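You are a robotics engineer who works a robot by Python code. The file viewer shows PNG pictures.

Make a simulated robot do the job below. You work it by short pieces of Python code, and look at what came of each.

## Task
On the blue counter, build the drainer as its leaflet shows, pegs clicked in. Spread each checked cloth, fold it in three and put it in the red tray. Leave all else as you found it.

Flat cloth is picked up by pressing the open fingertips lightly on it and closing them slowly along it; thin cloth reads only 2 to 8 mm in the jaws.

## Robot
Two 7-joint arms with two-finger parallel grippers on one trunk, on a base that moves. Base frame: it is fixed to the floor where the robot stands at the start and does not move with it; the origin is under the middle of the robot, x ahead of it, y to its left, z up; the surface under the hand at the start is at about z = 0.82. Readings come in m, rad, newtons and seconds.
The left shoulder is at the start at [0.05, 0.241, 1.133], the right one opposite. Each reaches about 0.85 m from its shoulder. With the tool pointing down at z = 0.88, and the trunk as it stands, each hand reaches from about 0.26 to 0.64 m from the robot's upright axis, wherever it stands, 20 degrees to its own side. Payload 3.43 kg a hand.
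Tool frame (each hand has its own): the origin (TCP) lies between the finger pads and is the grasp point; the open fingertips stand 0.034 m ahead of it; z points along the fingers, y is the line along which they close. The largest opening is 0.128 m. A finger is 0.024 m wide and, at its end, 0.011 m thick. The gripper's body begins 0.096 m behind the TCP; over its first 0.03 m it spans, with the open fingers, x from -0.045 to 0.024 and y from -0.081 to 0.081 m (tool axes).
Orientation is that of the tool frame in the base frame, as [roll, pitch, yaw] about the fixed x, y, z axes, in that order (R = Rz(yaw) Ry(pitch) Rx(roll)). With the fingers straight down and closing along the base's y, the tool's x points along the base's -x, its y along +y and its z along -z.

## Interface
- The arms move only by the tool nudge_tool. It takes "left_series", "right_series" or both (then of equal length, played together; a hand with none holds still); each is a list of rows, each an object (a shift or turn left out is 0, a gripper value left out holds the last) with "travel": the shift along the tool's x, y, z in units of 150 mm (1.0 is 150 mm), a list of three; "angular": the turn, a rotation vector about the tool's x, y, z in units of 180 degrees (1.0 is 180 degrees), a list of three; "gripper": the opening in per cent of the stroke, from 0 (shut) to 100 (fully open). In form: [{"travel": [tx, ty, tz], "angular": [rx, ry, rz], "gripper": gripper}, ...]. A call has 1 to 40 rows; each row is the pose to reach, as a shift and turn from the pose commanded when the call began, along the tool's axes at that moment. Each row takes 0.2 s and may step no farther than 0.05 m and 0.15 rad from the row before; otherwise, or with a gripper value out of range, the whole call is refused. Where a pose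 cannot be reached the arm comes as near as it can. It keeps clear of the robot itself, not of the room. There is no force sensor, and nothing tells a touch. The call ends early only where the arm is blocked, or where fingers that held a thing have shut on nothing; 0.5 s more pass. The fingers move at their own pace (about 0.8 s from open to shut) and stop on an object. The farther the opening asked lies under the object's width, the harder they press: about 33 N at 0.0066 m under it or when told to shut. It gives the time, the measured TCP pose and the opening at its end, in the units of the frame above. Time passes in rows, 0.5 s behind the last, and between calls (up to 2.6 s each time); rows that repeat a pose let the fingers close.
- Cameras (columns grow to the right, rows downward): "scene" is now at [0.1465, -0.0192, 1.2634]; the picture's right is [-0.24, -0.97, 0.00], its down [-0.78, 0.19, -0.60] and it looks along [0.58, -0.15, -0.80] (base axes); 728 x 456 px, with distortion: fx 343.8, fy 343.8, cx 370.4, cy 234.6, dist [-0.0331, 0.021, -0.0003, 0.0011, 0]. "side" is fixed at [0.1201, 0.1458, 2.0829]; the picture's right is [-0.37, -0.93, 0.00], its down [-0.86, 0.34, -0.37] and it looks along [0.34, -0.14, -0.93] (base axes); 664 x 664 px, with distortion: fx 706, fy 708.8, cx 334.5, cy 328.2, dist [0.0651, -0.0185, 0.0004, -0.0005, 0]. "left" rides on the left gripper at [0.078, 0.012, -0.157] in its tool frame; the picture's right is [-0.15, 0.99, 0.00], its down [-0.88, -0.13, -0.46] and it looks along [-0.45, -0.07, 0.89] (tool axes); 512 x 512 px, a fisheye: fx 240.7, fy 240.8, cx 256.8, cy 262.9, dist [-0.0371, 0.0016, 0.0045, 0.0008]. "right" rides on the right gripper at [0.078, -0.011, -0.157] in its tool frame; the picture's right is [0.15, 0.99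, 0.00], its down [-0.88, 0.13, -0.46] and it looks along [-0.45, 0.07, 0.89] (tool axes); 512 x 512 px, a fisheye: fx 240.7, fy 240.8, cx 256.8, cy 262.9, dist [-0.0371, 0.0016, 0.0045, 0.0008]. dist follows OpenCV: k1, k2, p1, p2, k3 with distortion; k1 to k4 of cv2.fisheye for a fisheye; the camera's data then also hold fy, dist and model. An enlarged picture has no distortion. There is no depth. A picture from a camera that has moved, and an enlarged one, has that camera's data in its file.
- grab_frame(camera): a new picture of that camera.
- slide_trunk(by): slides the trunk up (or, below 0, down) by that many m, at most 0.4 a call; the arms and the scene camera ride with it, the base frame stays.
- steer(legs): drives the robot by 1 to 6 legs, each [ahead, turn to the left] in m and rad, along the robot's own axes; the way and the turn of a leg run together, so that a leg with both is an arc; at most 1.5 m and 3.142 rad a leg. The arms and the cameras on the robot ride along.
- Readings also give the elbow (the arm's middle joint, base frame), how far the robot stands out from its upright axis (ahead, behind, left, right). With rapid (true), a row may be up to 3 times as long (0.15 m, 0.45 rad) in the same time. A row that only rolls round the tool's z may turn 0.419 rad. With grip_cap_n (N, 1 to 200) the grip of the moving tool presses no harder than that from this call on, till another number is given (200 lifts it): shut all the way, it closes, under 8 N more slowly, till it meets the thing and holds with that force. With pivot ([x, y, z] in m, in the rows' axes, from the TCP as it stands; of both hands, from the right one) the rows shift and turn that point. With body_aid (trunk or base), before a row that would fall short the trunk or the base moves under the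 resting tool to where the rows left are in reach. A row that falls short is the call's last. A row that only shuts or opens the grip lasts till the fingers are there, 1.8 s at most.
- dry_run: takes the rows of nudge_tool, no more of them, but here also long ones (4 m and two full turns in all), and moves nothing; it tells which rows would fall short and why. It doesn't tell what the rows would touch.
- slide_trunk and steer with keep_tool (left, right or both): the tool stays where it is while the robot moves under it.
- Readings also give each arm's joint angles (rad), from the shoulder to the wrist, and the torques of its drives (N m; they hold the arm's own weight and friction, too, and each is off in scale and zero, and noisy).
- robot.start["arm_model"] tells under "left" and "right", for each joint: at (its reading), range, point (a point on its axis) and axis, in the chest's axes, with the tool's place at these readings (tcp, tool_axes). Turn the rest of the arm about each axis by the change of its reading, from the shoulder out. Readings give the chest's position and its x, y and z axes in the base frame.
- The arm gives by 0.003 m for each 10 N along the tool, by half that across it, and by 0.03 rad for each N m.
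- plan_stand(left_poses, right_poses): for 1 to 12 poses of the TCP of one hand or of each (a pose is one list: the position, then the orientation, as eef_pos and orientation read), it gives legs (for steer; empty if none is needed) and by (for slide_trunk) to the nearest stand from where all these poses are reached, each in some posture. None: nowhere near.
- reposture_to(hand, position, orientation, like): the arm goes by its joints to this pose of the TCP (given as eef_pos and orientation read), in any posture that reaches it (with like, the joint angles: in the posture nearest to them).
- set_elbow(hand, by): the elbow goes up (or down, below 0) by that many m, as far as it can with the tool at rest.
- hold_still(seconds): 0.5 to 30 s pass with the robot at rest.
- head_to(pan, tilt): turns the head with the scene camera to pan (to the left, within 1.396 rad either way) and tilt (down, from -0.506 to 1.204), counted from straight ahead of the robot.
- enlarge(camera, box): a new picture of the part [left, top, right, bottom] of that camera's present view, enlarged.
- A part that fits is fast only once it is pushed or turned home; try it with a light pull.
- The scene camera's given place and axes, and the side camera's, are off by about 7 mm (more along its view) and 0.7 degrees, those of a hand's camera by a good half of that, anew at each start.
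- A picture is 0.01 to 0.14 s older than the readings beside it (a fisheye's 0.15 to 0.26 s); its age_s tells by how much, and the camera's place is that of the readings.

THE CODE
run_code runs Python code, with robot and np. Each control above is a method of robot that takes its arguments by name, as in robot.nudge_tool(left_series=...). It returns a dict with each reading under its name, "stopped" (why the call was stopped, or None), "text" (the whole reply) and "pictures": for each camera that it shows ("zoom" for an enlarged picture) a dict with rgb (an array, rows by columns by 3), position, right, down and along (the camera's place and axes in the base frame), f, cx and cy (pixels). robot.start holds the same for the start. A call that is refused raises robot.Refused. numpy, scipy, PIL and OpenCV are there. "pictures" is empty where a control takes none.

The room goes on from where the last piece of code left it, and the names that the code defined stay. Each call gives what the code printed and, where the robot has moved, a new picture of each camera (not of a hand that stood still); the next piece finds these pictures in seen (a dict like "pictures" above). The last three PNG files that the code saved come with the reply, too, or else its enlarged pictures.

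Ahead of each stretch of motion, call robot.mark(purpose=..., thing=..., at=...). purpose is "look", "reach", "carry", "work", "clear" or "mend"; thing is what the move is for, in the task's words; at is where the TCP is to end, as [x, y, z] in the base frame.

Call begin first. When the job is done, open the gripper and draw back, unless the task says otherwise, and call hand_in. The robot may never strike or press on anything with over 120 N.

Request:
begin()

```text
The code runs in /workdir/runs/start0.
t: 0.0
left_eef_pos: [0.348, 0.4786, 0.9855]
left_orientation: [3.142, 0.0, 3.142]
left_gripper_width: 0.1281
left_joint angles: [0.133, 1.988, -0.169, 1.885, 1.96, -1.426, 0.222]
left_joint torques: [5.44, 9.93, 6.69, -2.05, 0.02, -0.16, 0.0]
left_elbow: [0.053, 0.526, 1.257]
right_eef_pos: [0.3938, -0.1968, 1.0452]
right_orientation: [3.138, 0.002, 3.141]
right_gripper_width: 0.1281
right_joint angles: [2.056, 0.833, -1.667, 1.946, -1.169, 1.693, -2.018]
right_joint torques: [11.2, -0.95, 5.85, -1.51, 0.0, 0.0, 0.02]
right_elbow: [0.249, -0.457, 1.236]
trunk travel left (down, up): [-0.304, 0.097]
robot x, y, heading: [0.0014, 0.0023, 0.002]
stands out: [0.44, 0.28, 0.59, 0.52]
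chest position: [0.0, 0.0, 1.1332]
chest axes: [[1.0, 0.0, 0.0], [0.0, 1.0, 0.0], [0.0, 0.0, 1.0]]
head pan, tilt: [-0.246, 0.929]
at 0 s; pictures: scene, right, left, side
```

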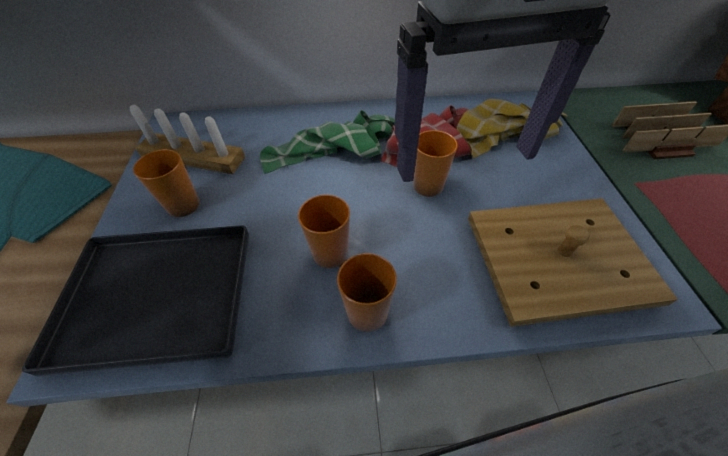

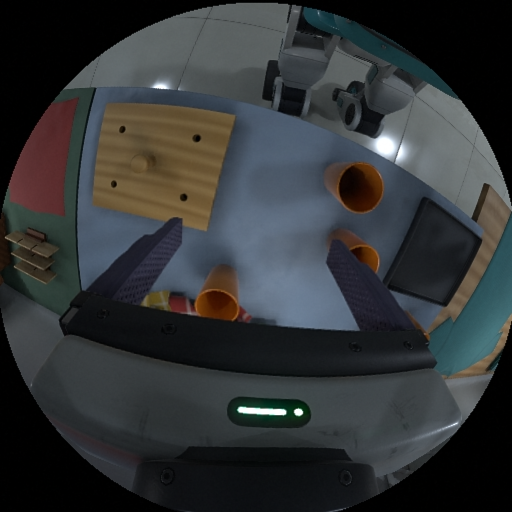

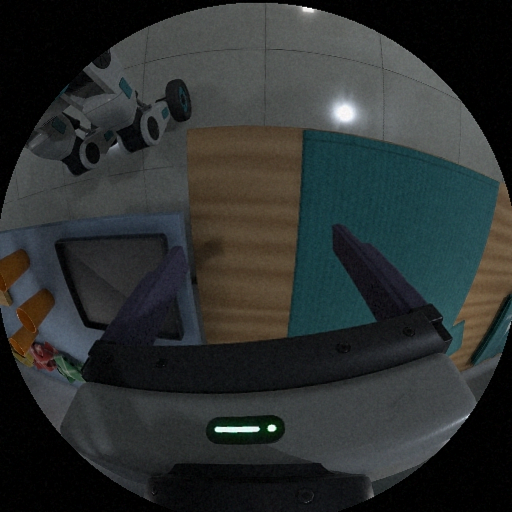

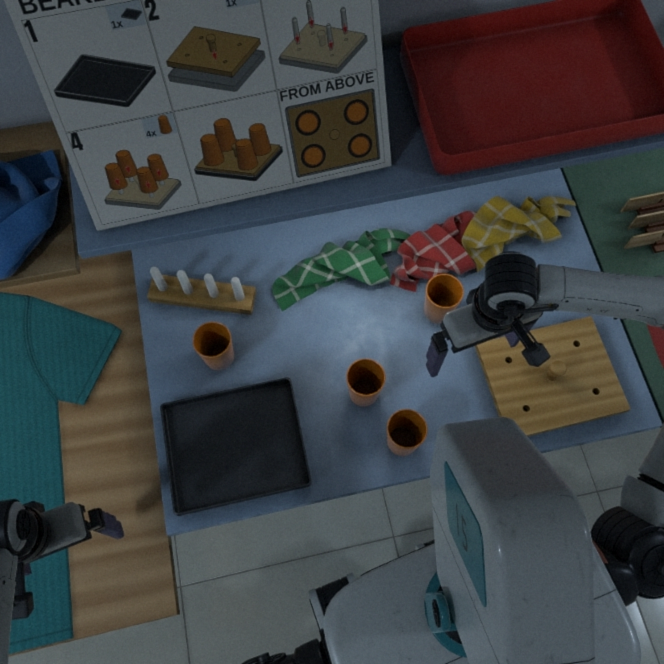

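```python
from PIL import Image
import cv2, json
def save(p,name):
    Image.fromarray(np.asarray(p['rgb']).astype(np.uint8)).save(name)
r=robot.enlarge(camera='side',box=[0,0,400,260]); z1=r['pictures']['zoom']; save(z1,'a.png'); print(r['text'])
r=robot.enlarge(camera='side',box=[130,160,664,550]); z2=r['pictures']['zoom']; save(z2,'b.png')
print({k:(v if k!='rgb' else v.shape) for k,v in z2.items()})
print(robot.start.keys())
print(robot.start['arm_model'])
for k,v in robot.start['pictures'].items(): print(k,{a:b for a,b in v.items() if a!='rgb'})
```

```text
1.68 times; it has an f, cx and cy of its own
{'position': array([0.1201, 0.1458, 2.0829]), 'right': array([-0.3651, -0.931 ,  0.    ]), 'down': array([-0.865 ,  0.3392, -0.3699]), 'along': array([ 0.3443, -0.135 , -0.9291]), 'f': 886.5, 'cx': 255.2, 'cy': 298.9, 'age_s': 0.029, 'rgb': (664, 664, 3)}
dict_keys(['stopped', 'text', 't', 'left_eef_pos', 'left_orientation', 'left_gripper_width', 'left_joint angles', 'left_joint torques', 'left_elbow', 'right_eef_pos', 'right_orientation', 'right_gripper_width', 'right_joint angles', 'right_joint torques', 'right_elbow', 'trunk travel left (down, up)', 'robot x, y, heading', 'stands out', 'chest position', 'chest axes', 'head pan, tilt', 'pictures', 'arm_model'])
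{'left': {'at': [0.13299, 1.98758, -0.1686, 1.88426, 1.95931, -1.42646, 0.22166], 'range': [[-1.15192, 2.96706], [-0.40143, 2.56563], [-2.56563, 2.56563], [0.03491, 2.51327], [-2.86234, 2.86234], [-2.00713, 2.00713], [-3.00197, 3.00197]], 'point': [[0.05, 0.1767, 0.0], [0.05, 0.2411, 0.0], [0.045, 0.3262, 0.0373], [0.0533, 0.526, 0.124], [0.1511, 0.5229, 0.1176], [0.3481, 0.4786, 0.0882], [0.348, 0.4786, 0.0332]], 'axis': [[0.0, -1.0, 0.0], [0.9912, 0.0, 0.1326], [0.0537, -0.9144, -0.4012], [-0.0468, 0.3991, -0.9157], [-0.9654, 0.2174, 0.1441], [-0.2197, -0.9756, -0.0003], [0.0001, -0.0004, 1.0]], 'slides': [False, False, False, False, False, False, False], 'tcp': [0.348, 0.4787, -0.1478], 'tool_axes': [[-1.0, 0.0, 0.0001], [0.0, 1.0, 0.0004], [-0.0001, 0.0004, -1.0]]}, 'right': {'at': [2.056, 0.83235, -1.66661, 1.94604, -1.17024, 1.69332, -2.01795], 'range': [[-1.15192, 2.96706], [-0.40143, 2.56563], [-2.56563, 2.56563], [0.03491, 2.51327], [-2.86234, 2.86234], [-2.00713, 2.00713], [-3.00197, 3.00197]], 'point': [[0.05, -0.1768, 0.0], [0.05, -0.2412, 0.0], [0.1054, -0.3099, 0.0292], [0.2485, -0.457, 0.1025], [0.3059, -0.38, 0.1223], [0.3934, -0.1975, 0.1479], [0.3935, -0.1973, 0.0929]], 'axis': [[0.0, -1.0, 0.0], [0.4664, 0.0, -0.8846], [0.5955, -0.7395, 0.314], [-0.4017, 0.0644, 0.9135], [0.4291, 0.8945, 0.1256], [-0.9016, 0.4325, -0.0001], [0.0016, 0.0031, -1.0]], 'slides': [False, False, False, False, False, False, False], 'tcp': [0.3938, -0.1968, -0.0881], 'tool_axes': [[-1.0, 0.0001, -0.0016], [0.0001, 1.0, 0.0031], [0.0016, 0.0031, -1.0]]}}
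scene {'position': array([ 0.1465, -0.0192,  1.2634]), 'right': array([-0.243, -0.97 ,  0.   ]), 'down': array([-0.7763,  0.1945, -0.5996]), 'along': array([ 0.5816, -0.1457, -0.8003]), 'f': 343.8, 'cx': 370.4, 'cy': 234.6, 'fy': 343.8, 'dist': array([-0.0331,  0.021 , -0.0003,  0.0011,  0.    ]), 'model': 'radial', 'age_s': 0.037}
right {'position': array([ 0.3161, -0.2086,  1.2019]), 'right': array([-0.1473,  0.989 ,  0.0039]), 'down': array([0.8795, 0.1292, 0.458 ]), 'along': array([ 0.4524,  0.0709, -0.889 ]), 'f': 240.7, 'cx': 256.8, 'cy': 262.9, 'fy': 240.8, 'dist': array([-0.0371,  0.0016,  0.0045,  0.0008]), 'model': 'fisheye', 'age_s': 0.22}
left {'position': array([0.27  , 0.4915, 1.1427]), 'right': array([0.1458, 0.9893, 0.0017]), 'down': array([ 0.8805, -0.1305,  0.4557]), 'along': array([ 0.451 , -0.0649, -0.8902]), 'f': 240.7, 'cx': 256.8, 'cy': 262.9, 'fy': 240.8, 'dist': array([-0.0371,  0.0016,  0.0045,  0.0008]), 'model': 'fisheye', 'age_s': 0.243}
side {'position': array([0.1201, 0.1458, 2.0829]), 'right': array([-0.3651, -0.931 ,  0.    ]), 'down': array([-0.865 ,  0.3392, -0.3699]), 'along': array([ 0.3443, -0.135 , -0.9291]), 'f': 706.0, 'cx': 334.5, 'cy': 328.2, 'fy': 708.8, 'dist': array([ 0.0651, -0.0185,  0.0004, -0.0005,  0.    ]), 'model': 'radial', 'age_s': 0.029}
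at 0 s; pictures: a.png, b.png
```

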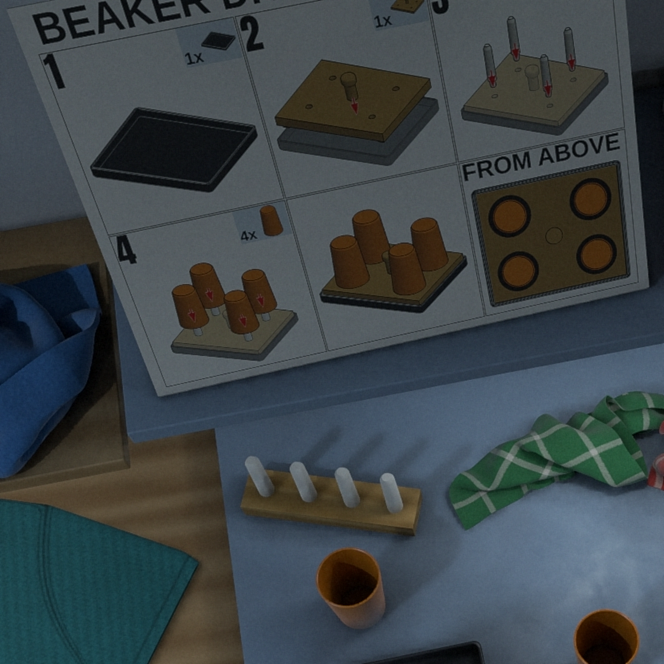

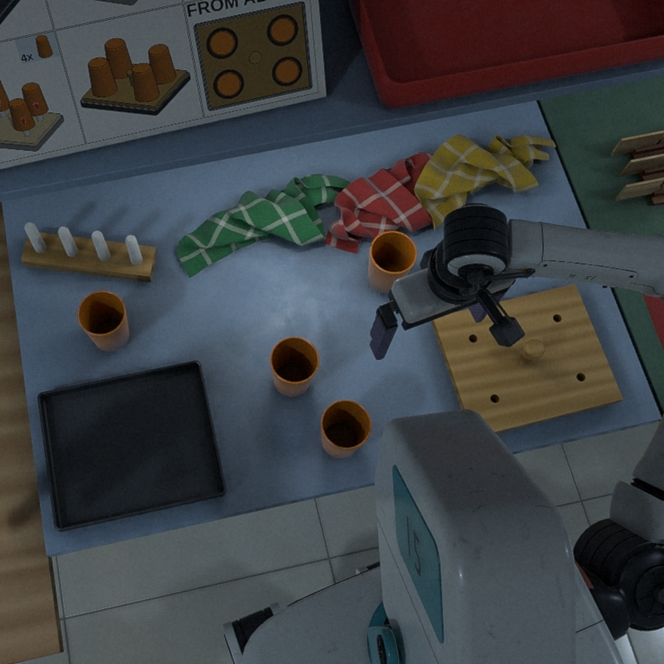

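```python
def zoom(cam,box,name=None,gain=1.0):
    r=robot.enlarge(camera=cam,box=box); z=r['pictures']['zoom']
    if name:
        Image.fromarray(np.clip(np.asarray(z['rgb']).astype(float)*gain,0,255).astype(np.uint8)).save(name)
    return z
zoom('side',[140,0,400,200],'a.png',1.7)
zoom('side',[40,90,300,240],'b.png',1.7)
zoom('side',[380,0,664,200],'c.png',1.7)
```

```text
at 0 s; pictures: a.png, b.png, c.png
```

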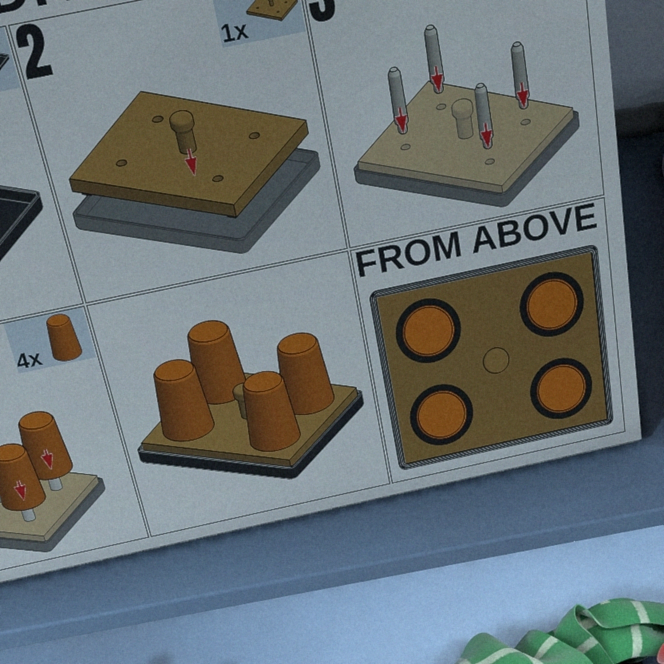

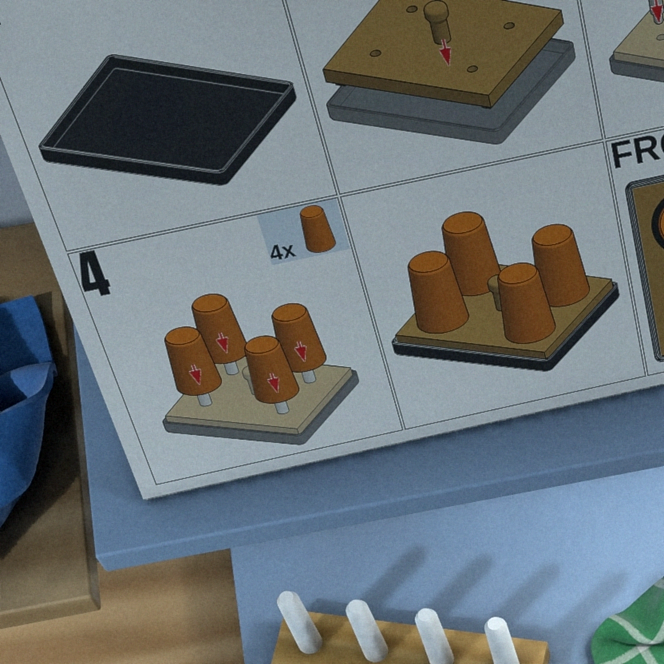

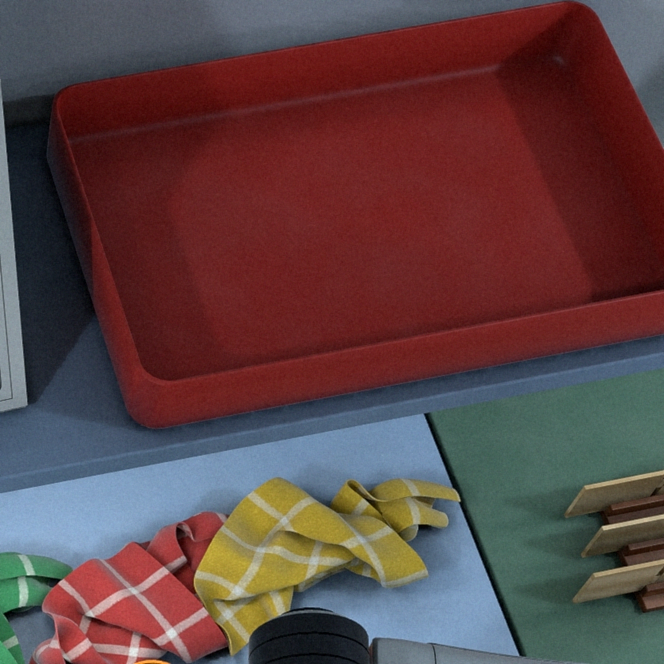

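```python
from scipy.spatial.transform import Rotation as Rot
def ray(p,uv):
    u,v=uv
    fy=p.get('fy',p['f'])
    K=np.array([[p['f'],0,p['cx']],[0,fy,p['cy']],[0,0,1.]])
    pt=np.array([[[u,v]]],float)
    m=p.get('model')
    if m=='fisheye': x,y=cv2.fisheye.undistortPoints(pt,K,np.array(p['dist'],float)).ravel()
    elif m=='radial': x,y=cv2.undistortPoints(pt,K,np.array(p['dist'],float)).ravel()
    else: x,y=(u-p['cx'])/p['f'],(v-p['cy'])/fy
    d=np.array(p['along'])+x*np.array(p['right'])+y*np.array(p['down'])
    return np.array(p['position'],float),d/np.linalg.norm(d)
def onz(p,uv,z):
    o,d=ray(p,uv); return o+d*(z-o[2])/d[2]
def proj(p,X):
    X=np.atleast_2d(np.array(X,float))-np.array(p['position'])
    C=np.stack([X@np.array(p['right']),X@np.array(p['down']),X@np.array(p['along'])],1)
    fy=p.get('fy',p['f'])
    K=np.array([[p['f'],0,p['cx']],[0,fy,p['cy']],[0,0,1.]])
    m=p.get('model')
    if m=='fisheye':
        r=np.hypot(C[:,0],C[:,1]); th=np.arctan2(r,C[:,2]); k=p['dist']
        td=th*(1+k[0]*th**2+k[1]*th**4+k[2]*th**6+k[3]*th**8)
        s=td/np.maximum(r,1e-12)
        return np.stack([p['f']*C[:,0]*s+p['cx'],fy*C[:,1]*s+p['cy']],1)
    d=np.array(p['dist'],float) if m=='radial' else np.zeros(5)
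    return cv2.projectPoints(C,np.zeros(3),np.zeros(3),K,d)[0].reshape(-1,2)
def tri(*obs):
    A=np.zeros((3,3));b=np.zeros(3);rs=[]
    for p,uv in obs:
        o,d=ray(p,uv);M=np.eye(3)-np.outer(d,d);A+=M;b+=M@o;rs.append((o,M))
    X=np.linalg.solve(A,b)
    return X,[round(float(np.linalg.norm(M@(X-o))),4) for o,M in rs]
np.set_printoptions(precision=4,suppress=True,linewidth=160)
S0=robot.start['pictures']
# enlarged views before anything moves
Z={}
Z['sc_tray']=zoom('scene',[15,190,275,400],'a.png',1.6)
Z['sc_board']=zoom('scene',[450,160,700,350],'b.png',1.6)
Z['sc_pegs']=zoom('scene',[110,80,270,230],'c.png',1.6)
Z['sc_cups']=zoom('scene',[270,110,490,340])
Z['sc_cloth']=zoom('scene',[250,60,590,220])
Z['sd_tray']=zoom('side',[145,360,330,530])
Z['sd_board']=zoom('side',[465,300,645,450])
Z['sd_pegs']=zoom('side',[135,250,275,385])
Z['sd_cups']=zoom('side',[320,260,490,470])
Z['r_board']=zoom('right',[80,80,250,250])
Z['l_tray']=zoom('left',[40,200,215,360])
for k,v in Z.items(): print(k,v['rgb'].shape,v['f'])
def show(p,name,gain=1.6): Image.fromarray(np.clip(np.asarray(p['rgb']).astype(float)*gain,0,255).astype(np.uint8)).save(name)
```

```text
sc_tray (453, 728, 3) 731.6
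sc_board (453, 728, 3) 812.3
sc_pegs (453, 728, 3) 1024.5
sc_cups (453, 728, 3) 673.4
sc_cloth (453, 728, 3) 728.3
sd_tray (664, 664, 3) 2546.7
sd_board (664, 664, 3) 2647.9
sd_pegs (664, 664, 3) 3372.6
sd_cups (664, 664, 3) 2246.3
r_board (512, 512, 3) 384.3
l_tray (512, 512, 3) 392.5
at 0 s; pictures: a.png, b.png, c.png
```

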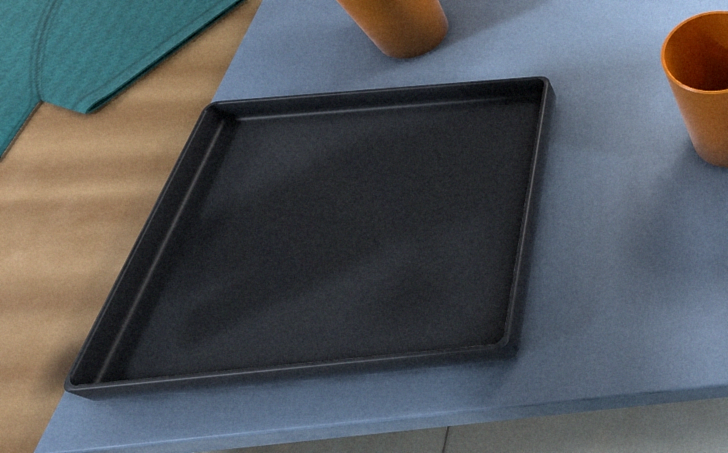

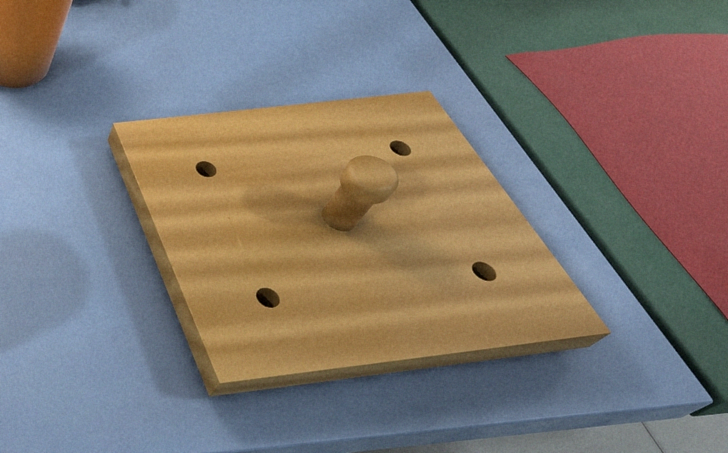

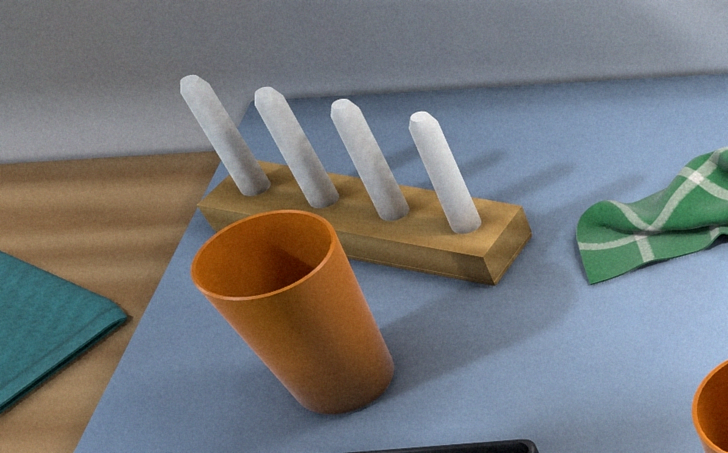

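```python
show(Z['sd_tray'],'a.png',2);show(Z['sd_board'],'b.png');show(Z['sd_pegs'],'c.png')
```

```text
at 0 s; pictures: a.png, b.png, c.png
```

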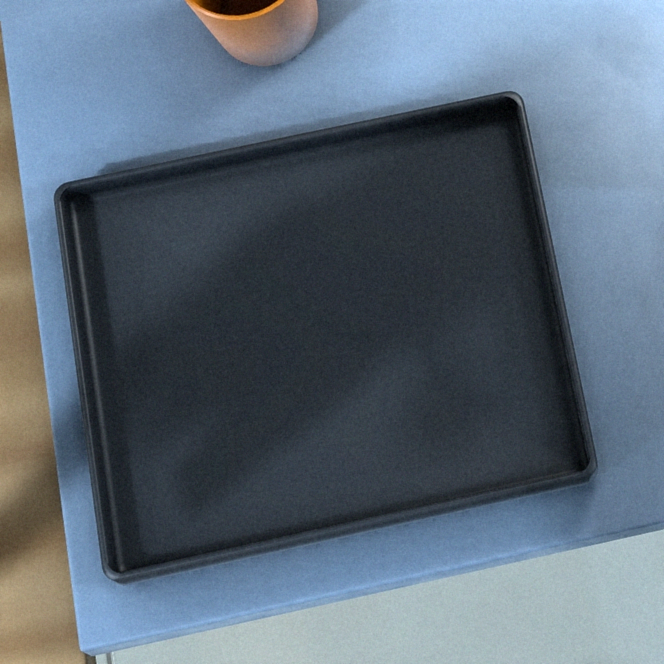

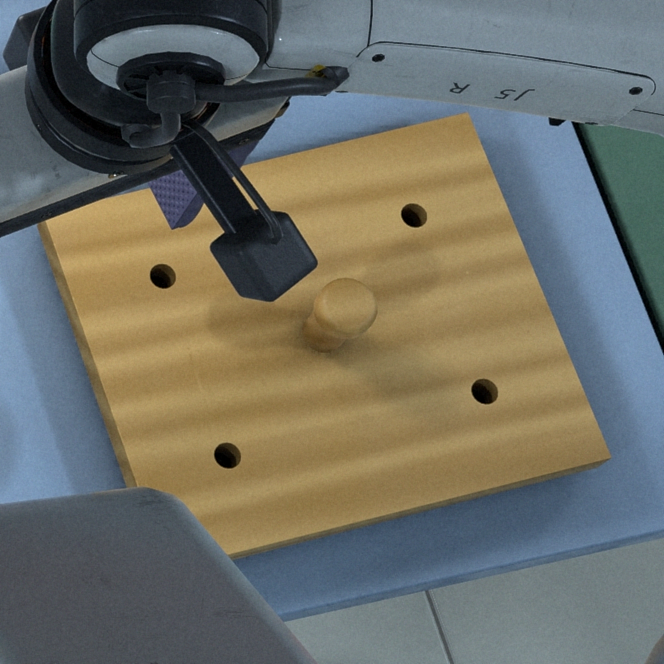

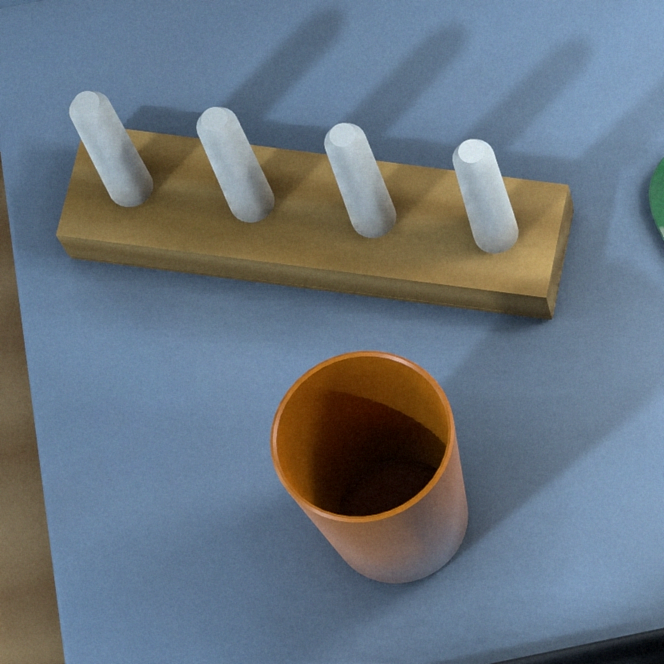

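```python
show(Z['r_board'],'a.png');show(Z['l_tray'],'b.png',2);show(Z['sd_cups'],'c.png')
```

```text
at 0 s; pictures: a.png, b.png, c.png
```

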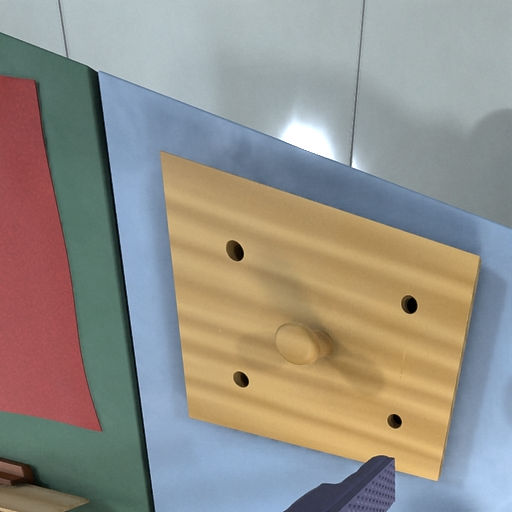

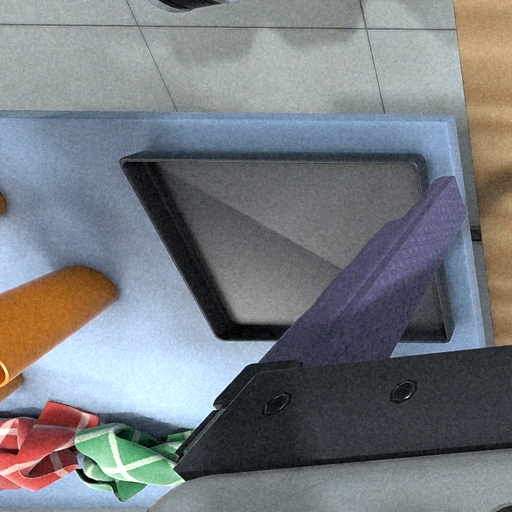

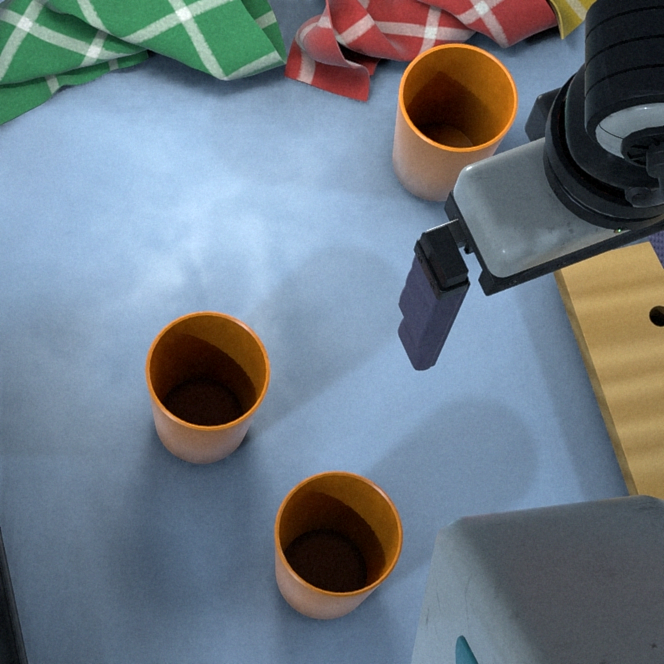

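```python
sc,sd,rb=Z['sc_board'],Z['sd_board'],Z['r_board']
pts={'bFL':[(sc,(113,123)),(sd,(46,221)),(rb,(438,480))],
'bFR':[(sc,(429,92)),(sd,(469,113)),(rb,(189,416))],
'bNR':[(sc,(610,333)),(sd,(611,458)),(rb,(161,152))],
'bNL':[(sc,(219,383)),(rb,(480,256))],
'hFL':[(sc,(206,169)),(sd,(163,276)),(rb,(394,421))],
'hFR':[(sc,(400,148)),(sd,(414,215)),(rb,(241,379))],
'hNL':[(sc,(268,297)),(sd,(228,455)),(rb,(409,304))],
'hNR':[(sc,(484,271)),(sd,(484,391)),(rb,(235,250))],
'knob':[(sc,(371,175)),(sd,(347,304)),(rb,(295,343))]}
sc,sd,lb=Z['sc_tray'],Z['sd_tray'],Z['l_tray']
pts.update({'tFL':[(sc,(207,104)),(sd,(57,187)),(lb,(451,341))],
'tFR':[(sc,(548,78)),(sd,(519,94)),(lb,(217,339))],
'tNR':[(sc,(509,347)),(sd,(595,472)),(lb,(121,159))],
'tNL':[(sc,(67,388)),(sd,(108,579)),(lb,(420,155))]})
sc,sd=Z['sc_pegs'],Z['sd_pegs']
pts.update({'p1':[(sc,(189,78)),(sd,(87,102))],'p2':[(sc,(265,90)),(sd,(215,118))],'p3':[(sc,(342,103)),(sd,(344,135))],'p4':[(sc,(422,116)),(sd,(474,152))],
'rkNR':[(sc,(484,258)),(sd,(547,297))],'rkFR':[(sc,(522,207)),(sd,(570,185))],'rkNL':[(sc,(198,204)),(sd,(57,235))],'rkNRb':[(sc,(494,285)),(sd,(551,319))]})
P={}
for k,v in pts.items():
    P[k],e=tri(*v);print(k,P[k],e)
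for k in Z: print(k,Z[k]['position'],Z[k]['along'],Z[k]['cx'],Z[k]['cy'])
show(Z['sc_cups'],'a.png');show(Z['sc_cloth'],'b.png')
```

```text
bFL [ 0.4516 -0.2649  0.8483] [0.0054, 0.0041, 0.0013]
bFR [ 0.4265 -0.4921  0.8441] [0.0046, 0.003, 0.002]
bNR [ 0.2421 -0.4679  0.8465] [0.0018, 0.0018, 0.0009]
bNL [ 0.2693 -0.2428  0.8455] [0.0022, 0.0022]
hFL [ 0.4039 -0.3087  0.8436] [0.0041, 0.0025, 0.002]
hFR [ 0.3868 -0.4388  0.8463] [0.0038, 0.0025, 0.0019]
hNL [ 0.3093 -0.2962  0.8468] [0.0032, 0.0019, 0.0019]
hNR [ 0.2929 -0.4258  0.8489] [0.0025, 0.0018, 0.0013]
knob [ 0.3479 -0.3664  0.8909] [0.0039, 0.0021, 0.0027]
tFL [0.55   0.3161 0.8505] [0.0076, 0.0074, 0.0023]
tFR [0.5136 0.0836 0.8499] [0.0059, 0.0055, 0.0015]
tNR [0.3232 0.113  0.8467] [0.0051, 0.0039, 0.0024]
tNL [0.3581 0.3471 0.8463] [0.0049, 0.0066, 0.0023]
p1 [0.7721 0.2481 0.925 ] [0.0078, 0.0078]
p2 [0.7484 0.2043 0.9247] [0.0073, 0.0073]
p3 [0.7241 0.1607 0.9246] [0.007, 0.007]
p4 [0.6999 0.1166 0.9245] [0.0066, 0.0066]
rkNR [0.667  0.1077 0.8473] [0.007, 0.007]
rkFR [0.7104 0.0838 0.847 ] [0.0076, 0.0076]
rkNL [0.7622 0.2816 0.8486] [0.0076, 0.0076]
rkNRb [0.6667 0.1086 0.826 ] [0.007, 0.007]
sc_tray [ 0.1465 -0.0192  1.2634] [ 0.5816 -0.1457 -0.8003] 815.1 95.9
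sc_board [ 0.1465 -0.0192  1.2634] [ 0.5816 -0.1457 -0.8003] -123.3 177.7
sc_pegs [ 0.1465 -0.0192  1.2634] [ 0.5816 -0.1457 -0.8003] 908.1 467.1
sc_cups [ 0.1465 -0.0192  1.2634] [ 0.5816 -0.1457 -0.8003] 345.2 245.6
sc_cloth [ 0.1465 -0.0192  1.2634] [ 0.5816 -0.1457 -0.8003] 258.0 429.0
sd_tray [0.1201 0.1458 2.0829] [ 0.3443 -0.135  -0.9291] 680.0 -85.4
sd_board [0.1201 0.1458 2.0829] [ 0.3443 -0.135  -0.9291] -487.8 157.9
sd_pegs [0.1201 0.1458 2.0829] [ 0.3443 -0.135  -0.9291] 947.6 382.7
sd_cups [0.1201 0.1458 2.0829] [ 0.3443 -0.135  -0.9291] 108.2 215.8
r_board [ 0.3161 -0.2086  1.2019] [ 0.4524  0.0709 -0.889 ] 518.9 532.4
l_tray [0.27   0.4915 1.1427] [ 0.451  -0.0649 -0.8902] 580.9 204.8
at 0 s; pictures: a.png, b.png
```

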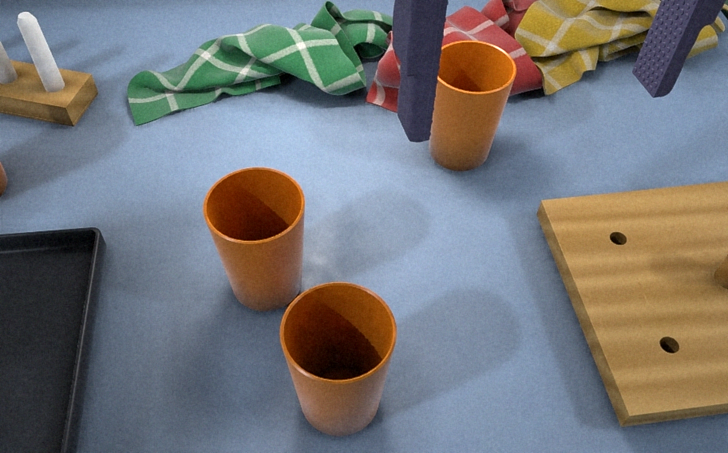

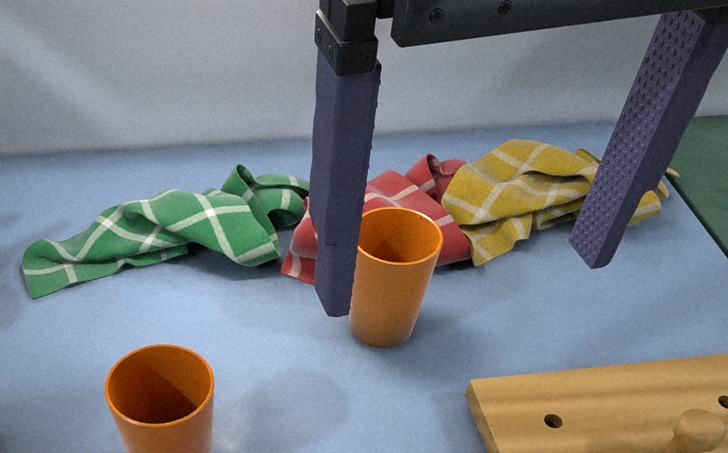

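```python
robot.mark(purpose='look',thing='leaflet and red tray',at=[0.394,-0.197,1.045])
r=robot.head_to(pan=-0.12,tilt=0.36); print(r['text'])
S1=r['pictures']
Z['sc2_leaf']=zoom('scene',[90,20,420,260],'a.png')
Z['sc2_red']=zoom('scene',[370,100,700,330],'b.png')
```

```text
t: 1.4
left_eef_pos: [0.348, 0.4786, 0.9855]
left_orientation: [3.142, 0.0, 3.142]
left_gripper_width: 0.1281
left_joint angles: [0.133, 1.988, -0.169, 1.885, 1.96, -1.426, 0.222]
left_joint torques: [5.5, 10.11, 6.65, -2.14, 0.01, -0.14, -0.01]
left_elbow: [0.053, 0.526, 1.257]
right_eef_pos: [0.3938, -0.1967, 1.0452]
right_orientation: [3.138, 0.002, 3.141]
right_gripper_width: 0.1281
right_joint angles: [2.056, 0.833, -1.667, 1.946, -1.169, 1.693, -2.018]
right_joint torques: [10.96, -1.24, 6.13, -1.48, 0.0, 0.02, -0.02]
right_elbow: [0.249, -0.457, 1.236]
trunk travel left (down, up): [-0.304, 0.097]
robot x, y, heading: [0.0014, 0.0023, 0.002]
stands out: [0.44, 0.28, 0.59, 0.52]
chest position: [0.0, 0.0, 1.1332]
chest axes: [[1.0, 0.0, 0.0], [0.0, 1.0, 0.0], [0.0, 0.0, 1.0]]
head pan, tilt: [-0.122, 0.36]
at 1 s; pictures: scene, side, a.png, b.png
```

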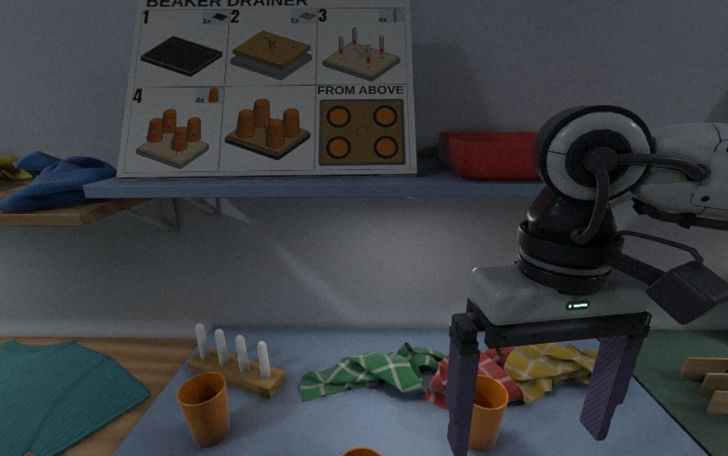

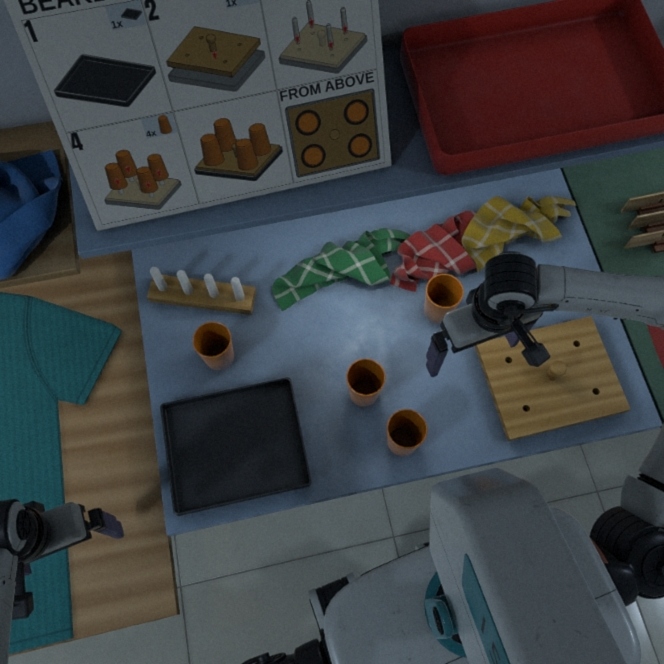

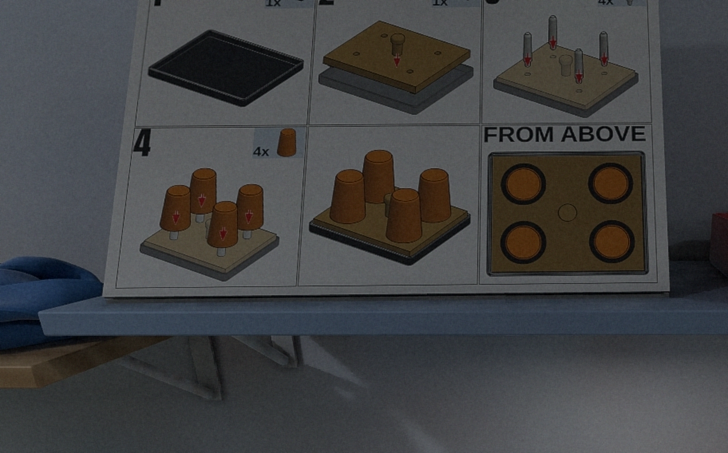

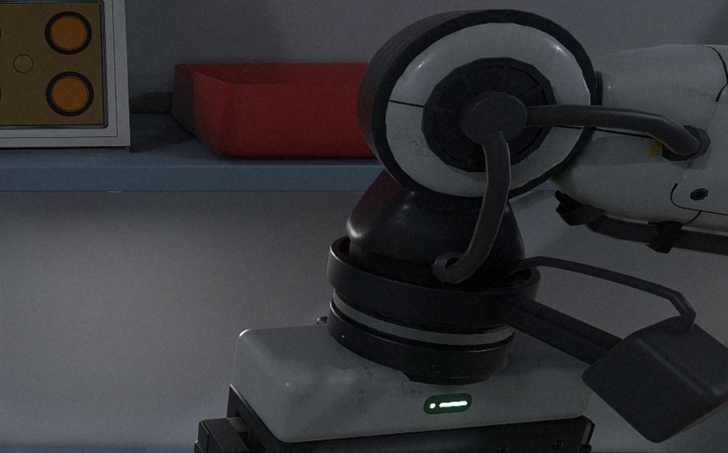

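```python
sd=S0['side']
for k,v in {'shelfFL':[(Z['sc2_leaf'],(38,310)),(sd,(78,250))],'leafL':[(Z['sc2_leaf'],(103,297)),(sd,(96,230))],'leafR':[(Z['sc2_leaf'],(669,292)),(sd,(391,165))],
 'redNL':[(Z['sc2_red'],(228,84)),(sd,(440,160))],'redFL':[(Z['sc2_red'],(177,65)),(sd,(403,35))],
 'cNL':[(S0['scene'],(7,403)),(sd,(167,534))],'cNR':[(S0['scene'],(720,328)),(sd,(663,424))],
 'c1':[(Z['sc_pegs'],(264,255)),(Z['sd_pegs'],(363,436))],
 'c2':[(Z['sc_cups'],(254,204)),(Z['sd_cups'],(208,371))],'c3':[(Z['sc_cups'],(338,331)),(Z['sd_cups'],(339,534))],'c4':[(Z['sc_cups'],(474,67)),(Z['sd_cups'],(458,97))],
 }.items():
    P[k],e=tri(*v);print(k,P[k],e)
for uv in [(131,250),(563,168),(167,534),(663,424)]: print(onz(sd,uv,0.825))
for uv in [(170,117),(300,106),(560,93)]: print('wall',onz(S0['scene'],uv,0.825))
for uv in [(440,160),(403,35),(638,-3),(663,116)]: print('red',onz(sd,uv,P['redNL'][2]))
for uv in [(78,250),(563,161),(663,141)]: print('shelf',onz(sd,uv,P['leafL'][2]))
print(S1['scene']['position'],S1['scene']['along'])
Z['sd_cloth']=zoom('side',[260,170,590,330],'a.png',1.4)
Z['sc2_cloth']=zoom('scene',[290,320,620,430],'b.png',1.6)
Z['sd_board2']=zoom('side',[465,300,645,450],'c.png',1.6)
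```

```text
shelfFL [0.6678 0.3103 1.2203] [0.0083, 0.0083]
leafL [0.6878 0.2786 1.2244] [0.0069, 0.0069]
leafR [ 0.6422 -0.1406  1.2256] [0.005, 0.005]
redNL [ 0.5968 -0.1907  1.2729] [0.0039, 0.0039]
redFL [ 0.8148 -0.2288  1.2693] [0.0054, 0.0054]
cNL [0.3327 0.3668 0.8324] [0.0066, 0.0066]
cNR [ 0.2009 -0.5248  0.8143] [0.0013, 0.0013]
c1 [0.6055 0.1908 0.9208] [0.0068, 0.0068]
c2 [ 0.4454 -0.0356  0.9212] [0.0048, 0.0048]
c3 [ 0.3375 -0.0664  0.9208] [0.004, 0.004]
c4 [ 0.5493 -0.2324  0.9144] [0.0046, 0.0046]
[0.8899 0.2795 0.825 ]
[ 0.7459 -0.6119  0.825 ]
[0.3403 0.3662 0.825 ]
[ 0.199  -0.5193  0.825 ]
wall [0.8814 0.2469 0.825 ]
wall [ 0.851  -0.0336  0.825 ]
wall [ 0.7584 -0.6288  0.825 ]
red [ 0.5958 -0.1945  1.2729]
red [ 0.811  -0.2327  1.2729]
red [ 0.7451 -0.5813  1.2729]
red [ 0.5467 -0.507   1.2729]
shelf [0.6711 0.3033 1.2244]
shelf [ 0.5576 -0.3768  1.2244]
shelf [ 0.5345 -0.5239  1.2244]
Traceback (most recent call last):
  File "code8", line 13, in <module>
    print(S1['scene']['position'],S1['scene']['along'])
          ~~^^^^^^^^^
KeyError: 'scene'
at 1 s; pictures: none, as the robot has not moved
```

```python
S1={'scene':robot.grab_frame(camera='scene')['pictures']['scene']}
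print(S1['scene']['position'],S1['scene']['along'])
Z['sd_cloth']=zoom('side',[260,170,590,330],'a.png',1.4)
Z['sc2_cloth']=zoom('scene',[290,320,620,430],'b.png',1.6)
Z['sd_board2']=zoom('side',[465,300,645,450],'c.png',1.6)
```

```text
[ 0.17   -0.0122  1.3157] [ 0.9289 -0.1138 -0.3525]
at 1 s; pictures: a.png, b.png, c.png
```

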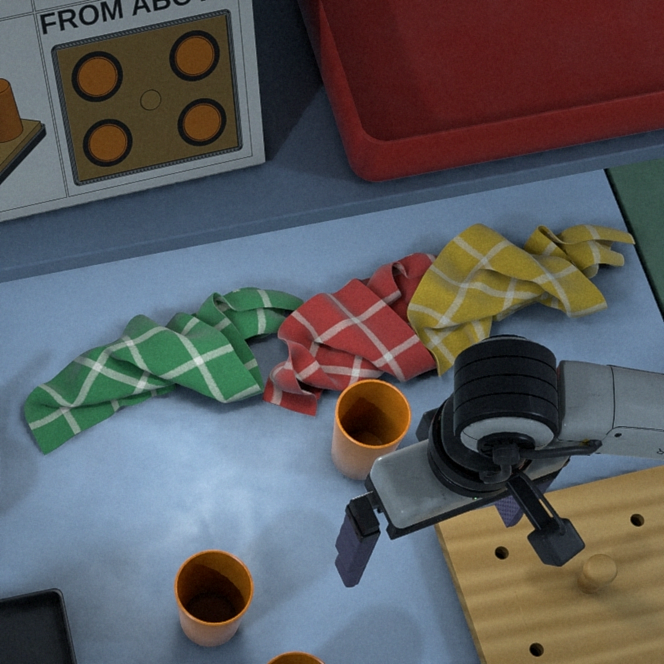

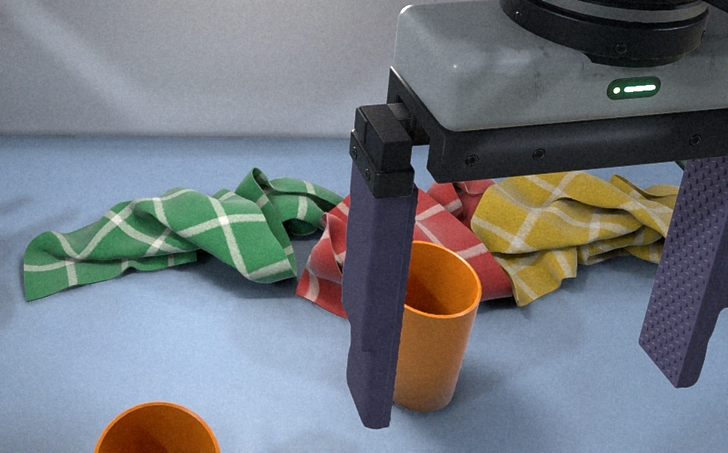

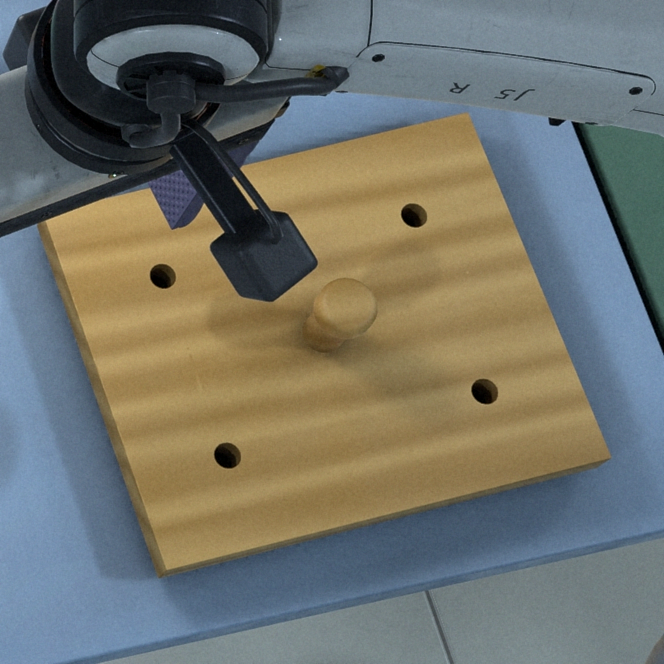

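```python
from scipy.spatial.transform import Slerp
from scipy.optimize import least_squares
AM=robot.start['arm_model']
PSI=np.radians(-9.05)
EU=np.array([np.cos(PSI),np.sin(PSI),0]);EV=np.array([-np.sin(PSI),np.cos(PSI),0]);EZ=np.array([0,0,1.])
C0=np.array([0.270,-0.077,0])
def W(u,v,z): return C0+u*EU+v*EV+z*EZ
def UV(X): X=np.array(X)-C0; return np.array([X@EU,X@EV,X[...,2]]).T
RD=np.diag([-1.,1,-1])
def Rz(a): return Rot.from_euler('z',a,degrees=True).as_matrix()
def Ry(a): return Rot.from_euler('y',a,degrees=True).as_matrix()
def Rx(a): return Rot.from_euler('x',a,degrees=True).as_matrix()
def ori(yaw,tilt=0,spin=0):
    # fingers down, then leaned so that they point 'tilt' deg outward along heading 'yaw'; spin about the fingers
    return Rz(yaw)@Ry(-tilt)@RD@Rz(spin)
def rpy(R): return Rot.from_matrix(R).as_euler('xyz')
LAST=robot.grab_frame(camera='side'); print(LAST.keys())
ST=dict(r if 'left_eef_pos' in r else robot.start)
def meas(h,s=None):
    s=s or ST
    return np.array(s[h+'_eef_pos'],float),Rot.from_euler('xyz',s[h+'_orientation']).as_matrix()
CMD={h:meas(h) for h in ('left','right')}
GR={'left':100,'right':100}
def row(h,p,R,g=None,base=None):
    p0,R0=base or CMD[h]
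    d={'travel':(R0.T@(np.array(p)-p0)/0.15).tolist(),'angular':(Rot.from_matrix(R0.T@R).as_rotvec()/np.pi).tolist()}
    if g is not None: d['gripper']=float(np.clip(g,0,100))
    return d
def dry(left=None,right=None):
    kw={}
    if left: kw['left_series']=[row('left',w[0],w[1]) for w in left]
    if right: kw['right_series']=[row('right',w[0],w[1]) for w in right]
    try: return robot.dry_run(**kw)['text']
    except robot.Refused as e: return 'REFUSED '+str(e)
for k in ['p1','p2','p3','p4','c1','c2','c3','c4','knob','tFL','tNR','leafL','shelfFL','redNL','redFL']: print(k,UV(P[k]))
tc=np.mean([P[k] for k in ['tFL','tFR','tNR','tNL']],0);print(tc)
print(dry(right=[([0.348,-0.366,0.95],ori(-7)),([0.348,-0.366,0.895],ori(-7)),([0.348,-0.366,1.02],ori(-7)),([0.436,0.215,1.02],ori(-9)),([0.436,0.215,0.9],ori(-9))]))
print(dry(right=[([0.348,-0.366,0.95],ori(20)),([0.348,-0.366,0.895],ori(20,15)),([0.348,-0.366,1.02],ori(20,15)),([0.436,0.215,1.02],ori(18,15)),([0.436,0.215,0.9],ori(18,15))]))
print(ST['text'])
```

```text
dict_keys(['stopped', 'text', 'taken', 'pictures'])
p1 [0.4447 0.4    0.925 ]
p2 [0.4282 0.3531 0.9247]
p3 [0.4111 0.3061 0.9246]
p4 [0.394  0.2588 0.9245]
c1 [0.2892 0.3172 0.9208]
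c2 [0.1667 0.0685 0.9212]
c3 [0.065  0.0211 0.9208]
c4 [ 0.3003 -0.1095  0.9144]
knob [ 0.1224 -0.2735  0.8909]
tFL [0.2146 0.4323 0.8505]
tNR [0.0226 0.196  0.8467]
leafL [0.3567 0.4169 1.2244]
shelfFL [0.3319 0.445  1.2203]
redNL [ 0.3406 -0.0609  1.2729]
redFL [ 0.5619 -0.0642  1.2693]
[0.4362 0.215  0.8484]
right hand would fall short: row 4, 5 (row 4: the arm would meet the robot's body; short by 0.069 m and 0.0 rad; no clear posture reaches the last pose from here; it does with the tool turned by [0.262, -0.035, 0.0] rad about the base axes; with body_aid the robot looks for a place from which the rows are in reach)
right hand would fall short: row 4, 5 (row 4: the arm would meet the robot's body; short by 0.035 m and 0.0 rad; no clear posture reaches the last pose from here; it does with the tool turned by [0.244, 0.07, 0.07] rad about the base axes; with body_aid the robot looks for a place from which the rows are in reach)
t: 1.4
left_eef_pos: [0.348, 0.4786, 0.9855]
left_orientation: [3.142, 0.0, 3.142]
left_gripper_width: 0.1281
left_joint angles: [0.133, 1.988, -0.169, 1.885, 1.96, -1.426, 0.222]
left_joint torques: [5.5, 10.11, 6.65, -2.14, 0.01, -0.14, -0.01]
left_elbow: [0.053, 0.526, 1.257]
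right_eef_pos: [0.3938, -0.1967, 1.0452]
right_orientation: [3.138, 0.002, 3.141]
right_gripper_width: 0.1281
right_joint angles: [2.056, 0.833, -1.667, 1.946, -1.169, 1.693, -2.018]
right_joint torques: [10.96, -1.24, 6.13, -1.48, 0.0, 0.02, -0.02]
right_elbow: [0.249, -0.457, 1.236]
trunk travel left (down, up): [-0.304, 0.097]
robot x, y, heading: [0.0014, 0.0023, 0.002]
stands out: [0.44, 0.28, 0.59, 0.52]
chest position: [0.0, 0.0, 1.1332]
chest axes: [[1.0, 0.0, 0.0], [0.0, 1.0, 0.0], [0.0, 0.0, 1.0]]
head pan, tilt: [-0.122, 0.36]
at 1 s; pictures: scene, side
```

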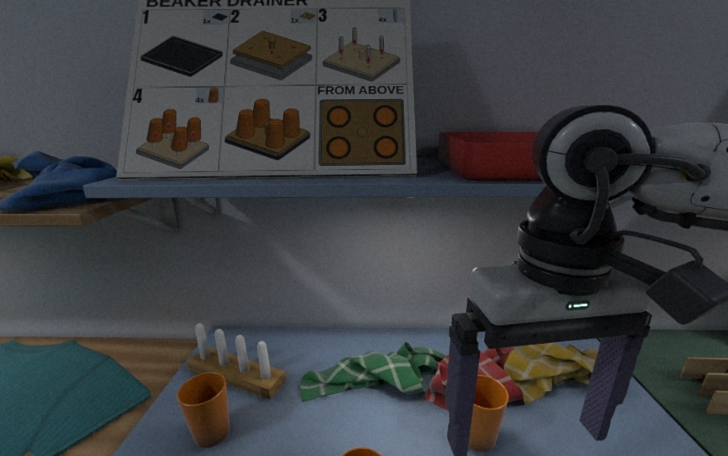

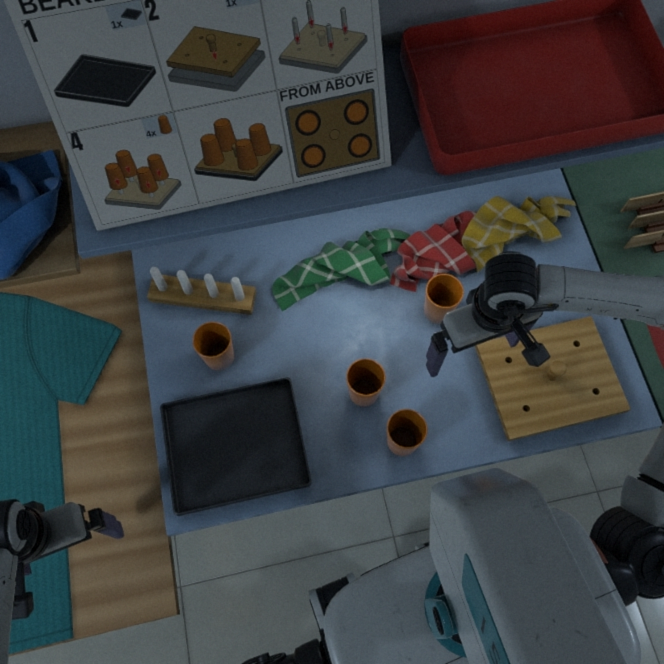

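```python
for yaw,tilt in [(50,20),(50,28),(40,25),(60,25),(83,20)]:
    print(yaw,tilt,dry(right=[([0.33,-0.39,0.97],ori(yaw,tilt)),([0.345,-0.37,0.895],ori(yaw,tilt)),([0.348,-0.366,1.02],ori(yaw,tilt)),([0.40,-0.05,1.02],ori(yaw-1,tilt)),([0.433,0.211,0.98],ori(yaw-2,tilt)),([0.433,0.211,0.9],ori(yaw-2,tilt))]))
print(dry(left=[([0.5,0.3,1.0],ori(-10,30)),([0.72,0.25,0.95],ori(-10,40)),([0.772,0.248,0.9],ori(-10,40)),([0.772,0.248,0.95],ori(-10,40)),([0.49,0.27,0.95],ori(-10,40)),([0.39,0.28,0.9],ori(-10,40))]))
print(dry(left=[([0.5,0.3,1.0],ori(-10,30)),([0.72,0.25,0.95],ori(-10,30)),([0.772,0.248,0.9],ori(-10,30)),([0.772,0.248,0.95],ori(-10,30)),([0.49,0.27,0.95],ori(-10,30)),([0.39,0.28,0.9],ori(-10,30))]))
Z['r_knob']=zoom('right',[115,135,175,195],'a.png',1.4)
Z['sc2_pegs']=zoom('scene',[175,310,300,400],'b.png',1.4)
Z['sd_p4']=zoom('side',[140,255,260,325],'c.png',1.4)
```

```text
50 20 right hand would fall short: row 1, 2, 3, 4 (row 1: joint 7 at its end (1 is at the shoulder); short by 0.066 m and 0.279 rad; another posture of the arm reaches the last pose; with body_aid the robot looks for a place from which the rows are in reach)
50 28 right hand would fall short: row 1, 2, 3, 4 (row 1: joint 7 at its end (1 is at the shoulder); short by 0.071 m and 0.314 rad; another posture of the arm reaches the last pose; with body_aid the robot looks for a place from which the rows are in reach)
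40 25 right hand would fall short: row 1, 2, 3, 4, 5 (row 1: joint 7 at its end (1 is at the shoulder); short by 0.051 m and 0.192 rad; another posture of the arm reaches the last pose; with body_aid the robot looks for a place from which the rows are in reach)
60 25 right hand would fall short: row 1, 2, 3, 4 (row 1: joint 7 at its end (1 is at the shoulder); short by 0.084 m and 0.436 rad; another posture of the arm reaches the last pose; with body_aid the robot looks for a place from which the rows are in reach)
83 20 right hand would fall short: row 1, 2, 3, 4, 5, 6 (row 1: joint 7 at its end (1 is at the shoulder); short by 0.107 m and 0.733 rad; another posture of the arm reaches the last pose; with body_aid the robot looks for a place from which the rows are in reach)
left hand would fall short: row 6 (row 6: joint 4 at its end (1 is at the shoulder); short by 0.026 m and 0.0 rad; the last pose is in reach with the trunk moved by 0.05 m; with body_aid the robot looks for a place from which the rows are in reach)
every row is in reach
at 1 s; pictures: scene, side, a.png, b.png, c.png
```

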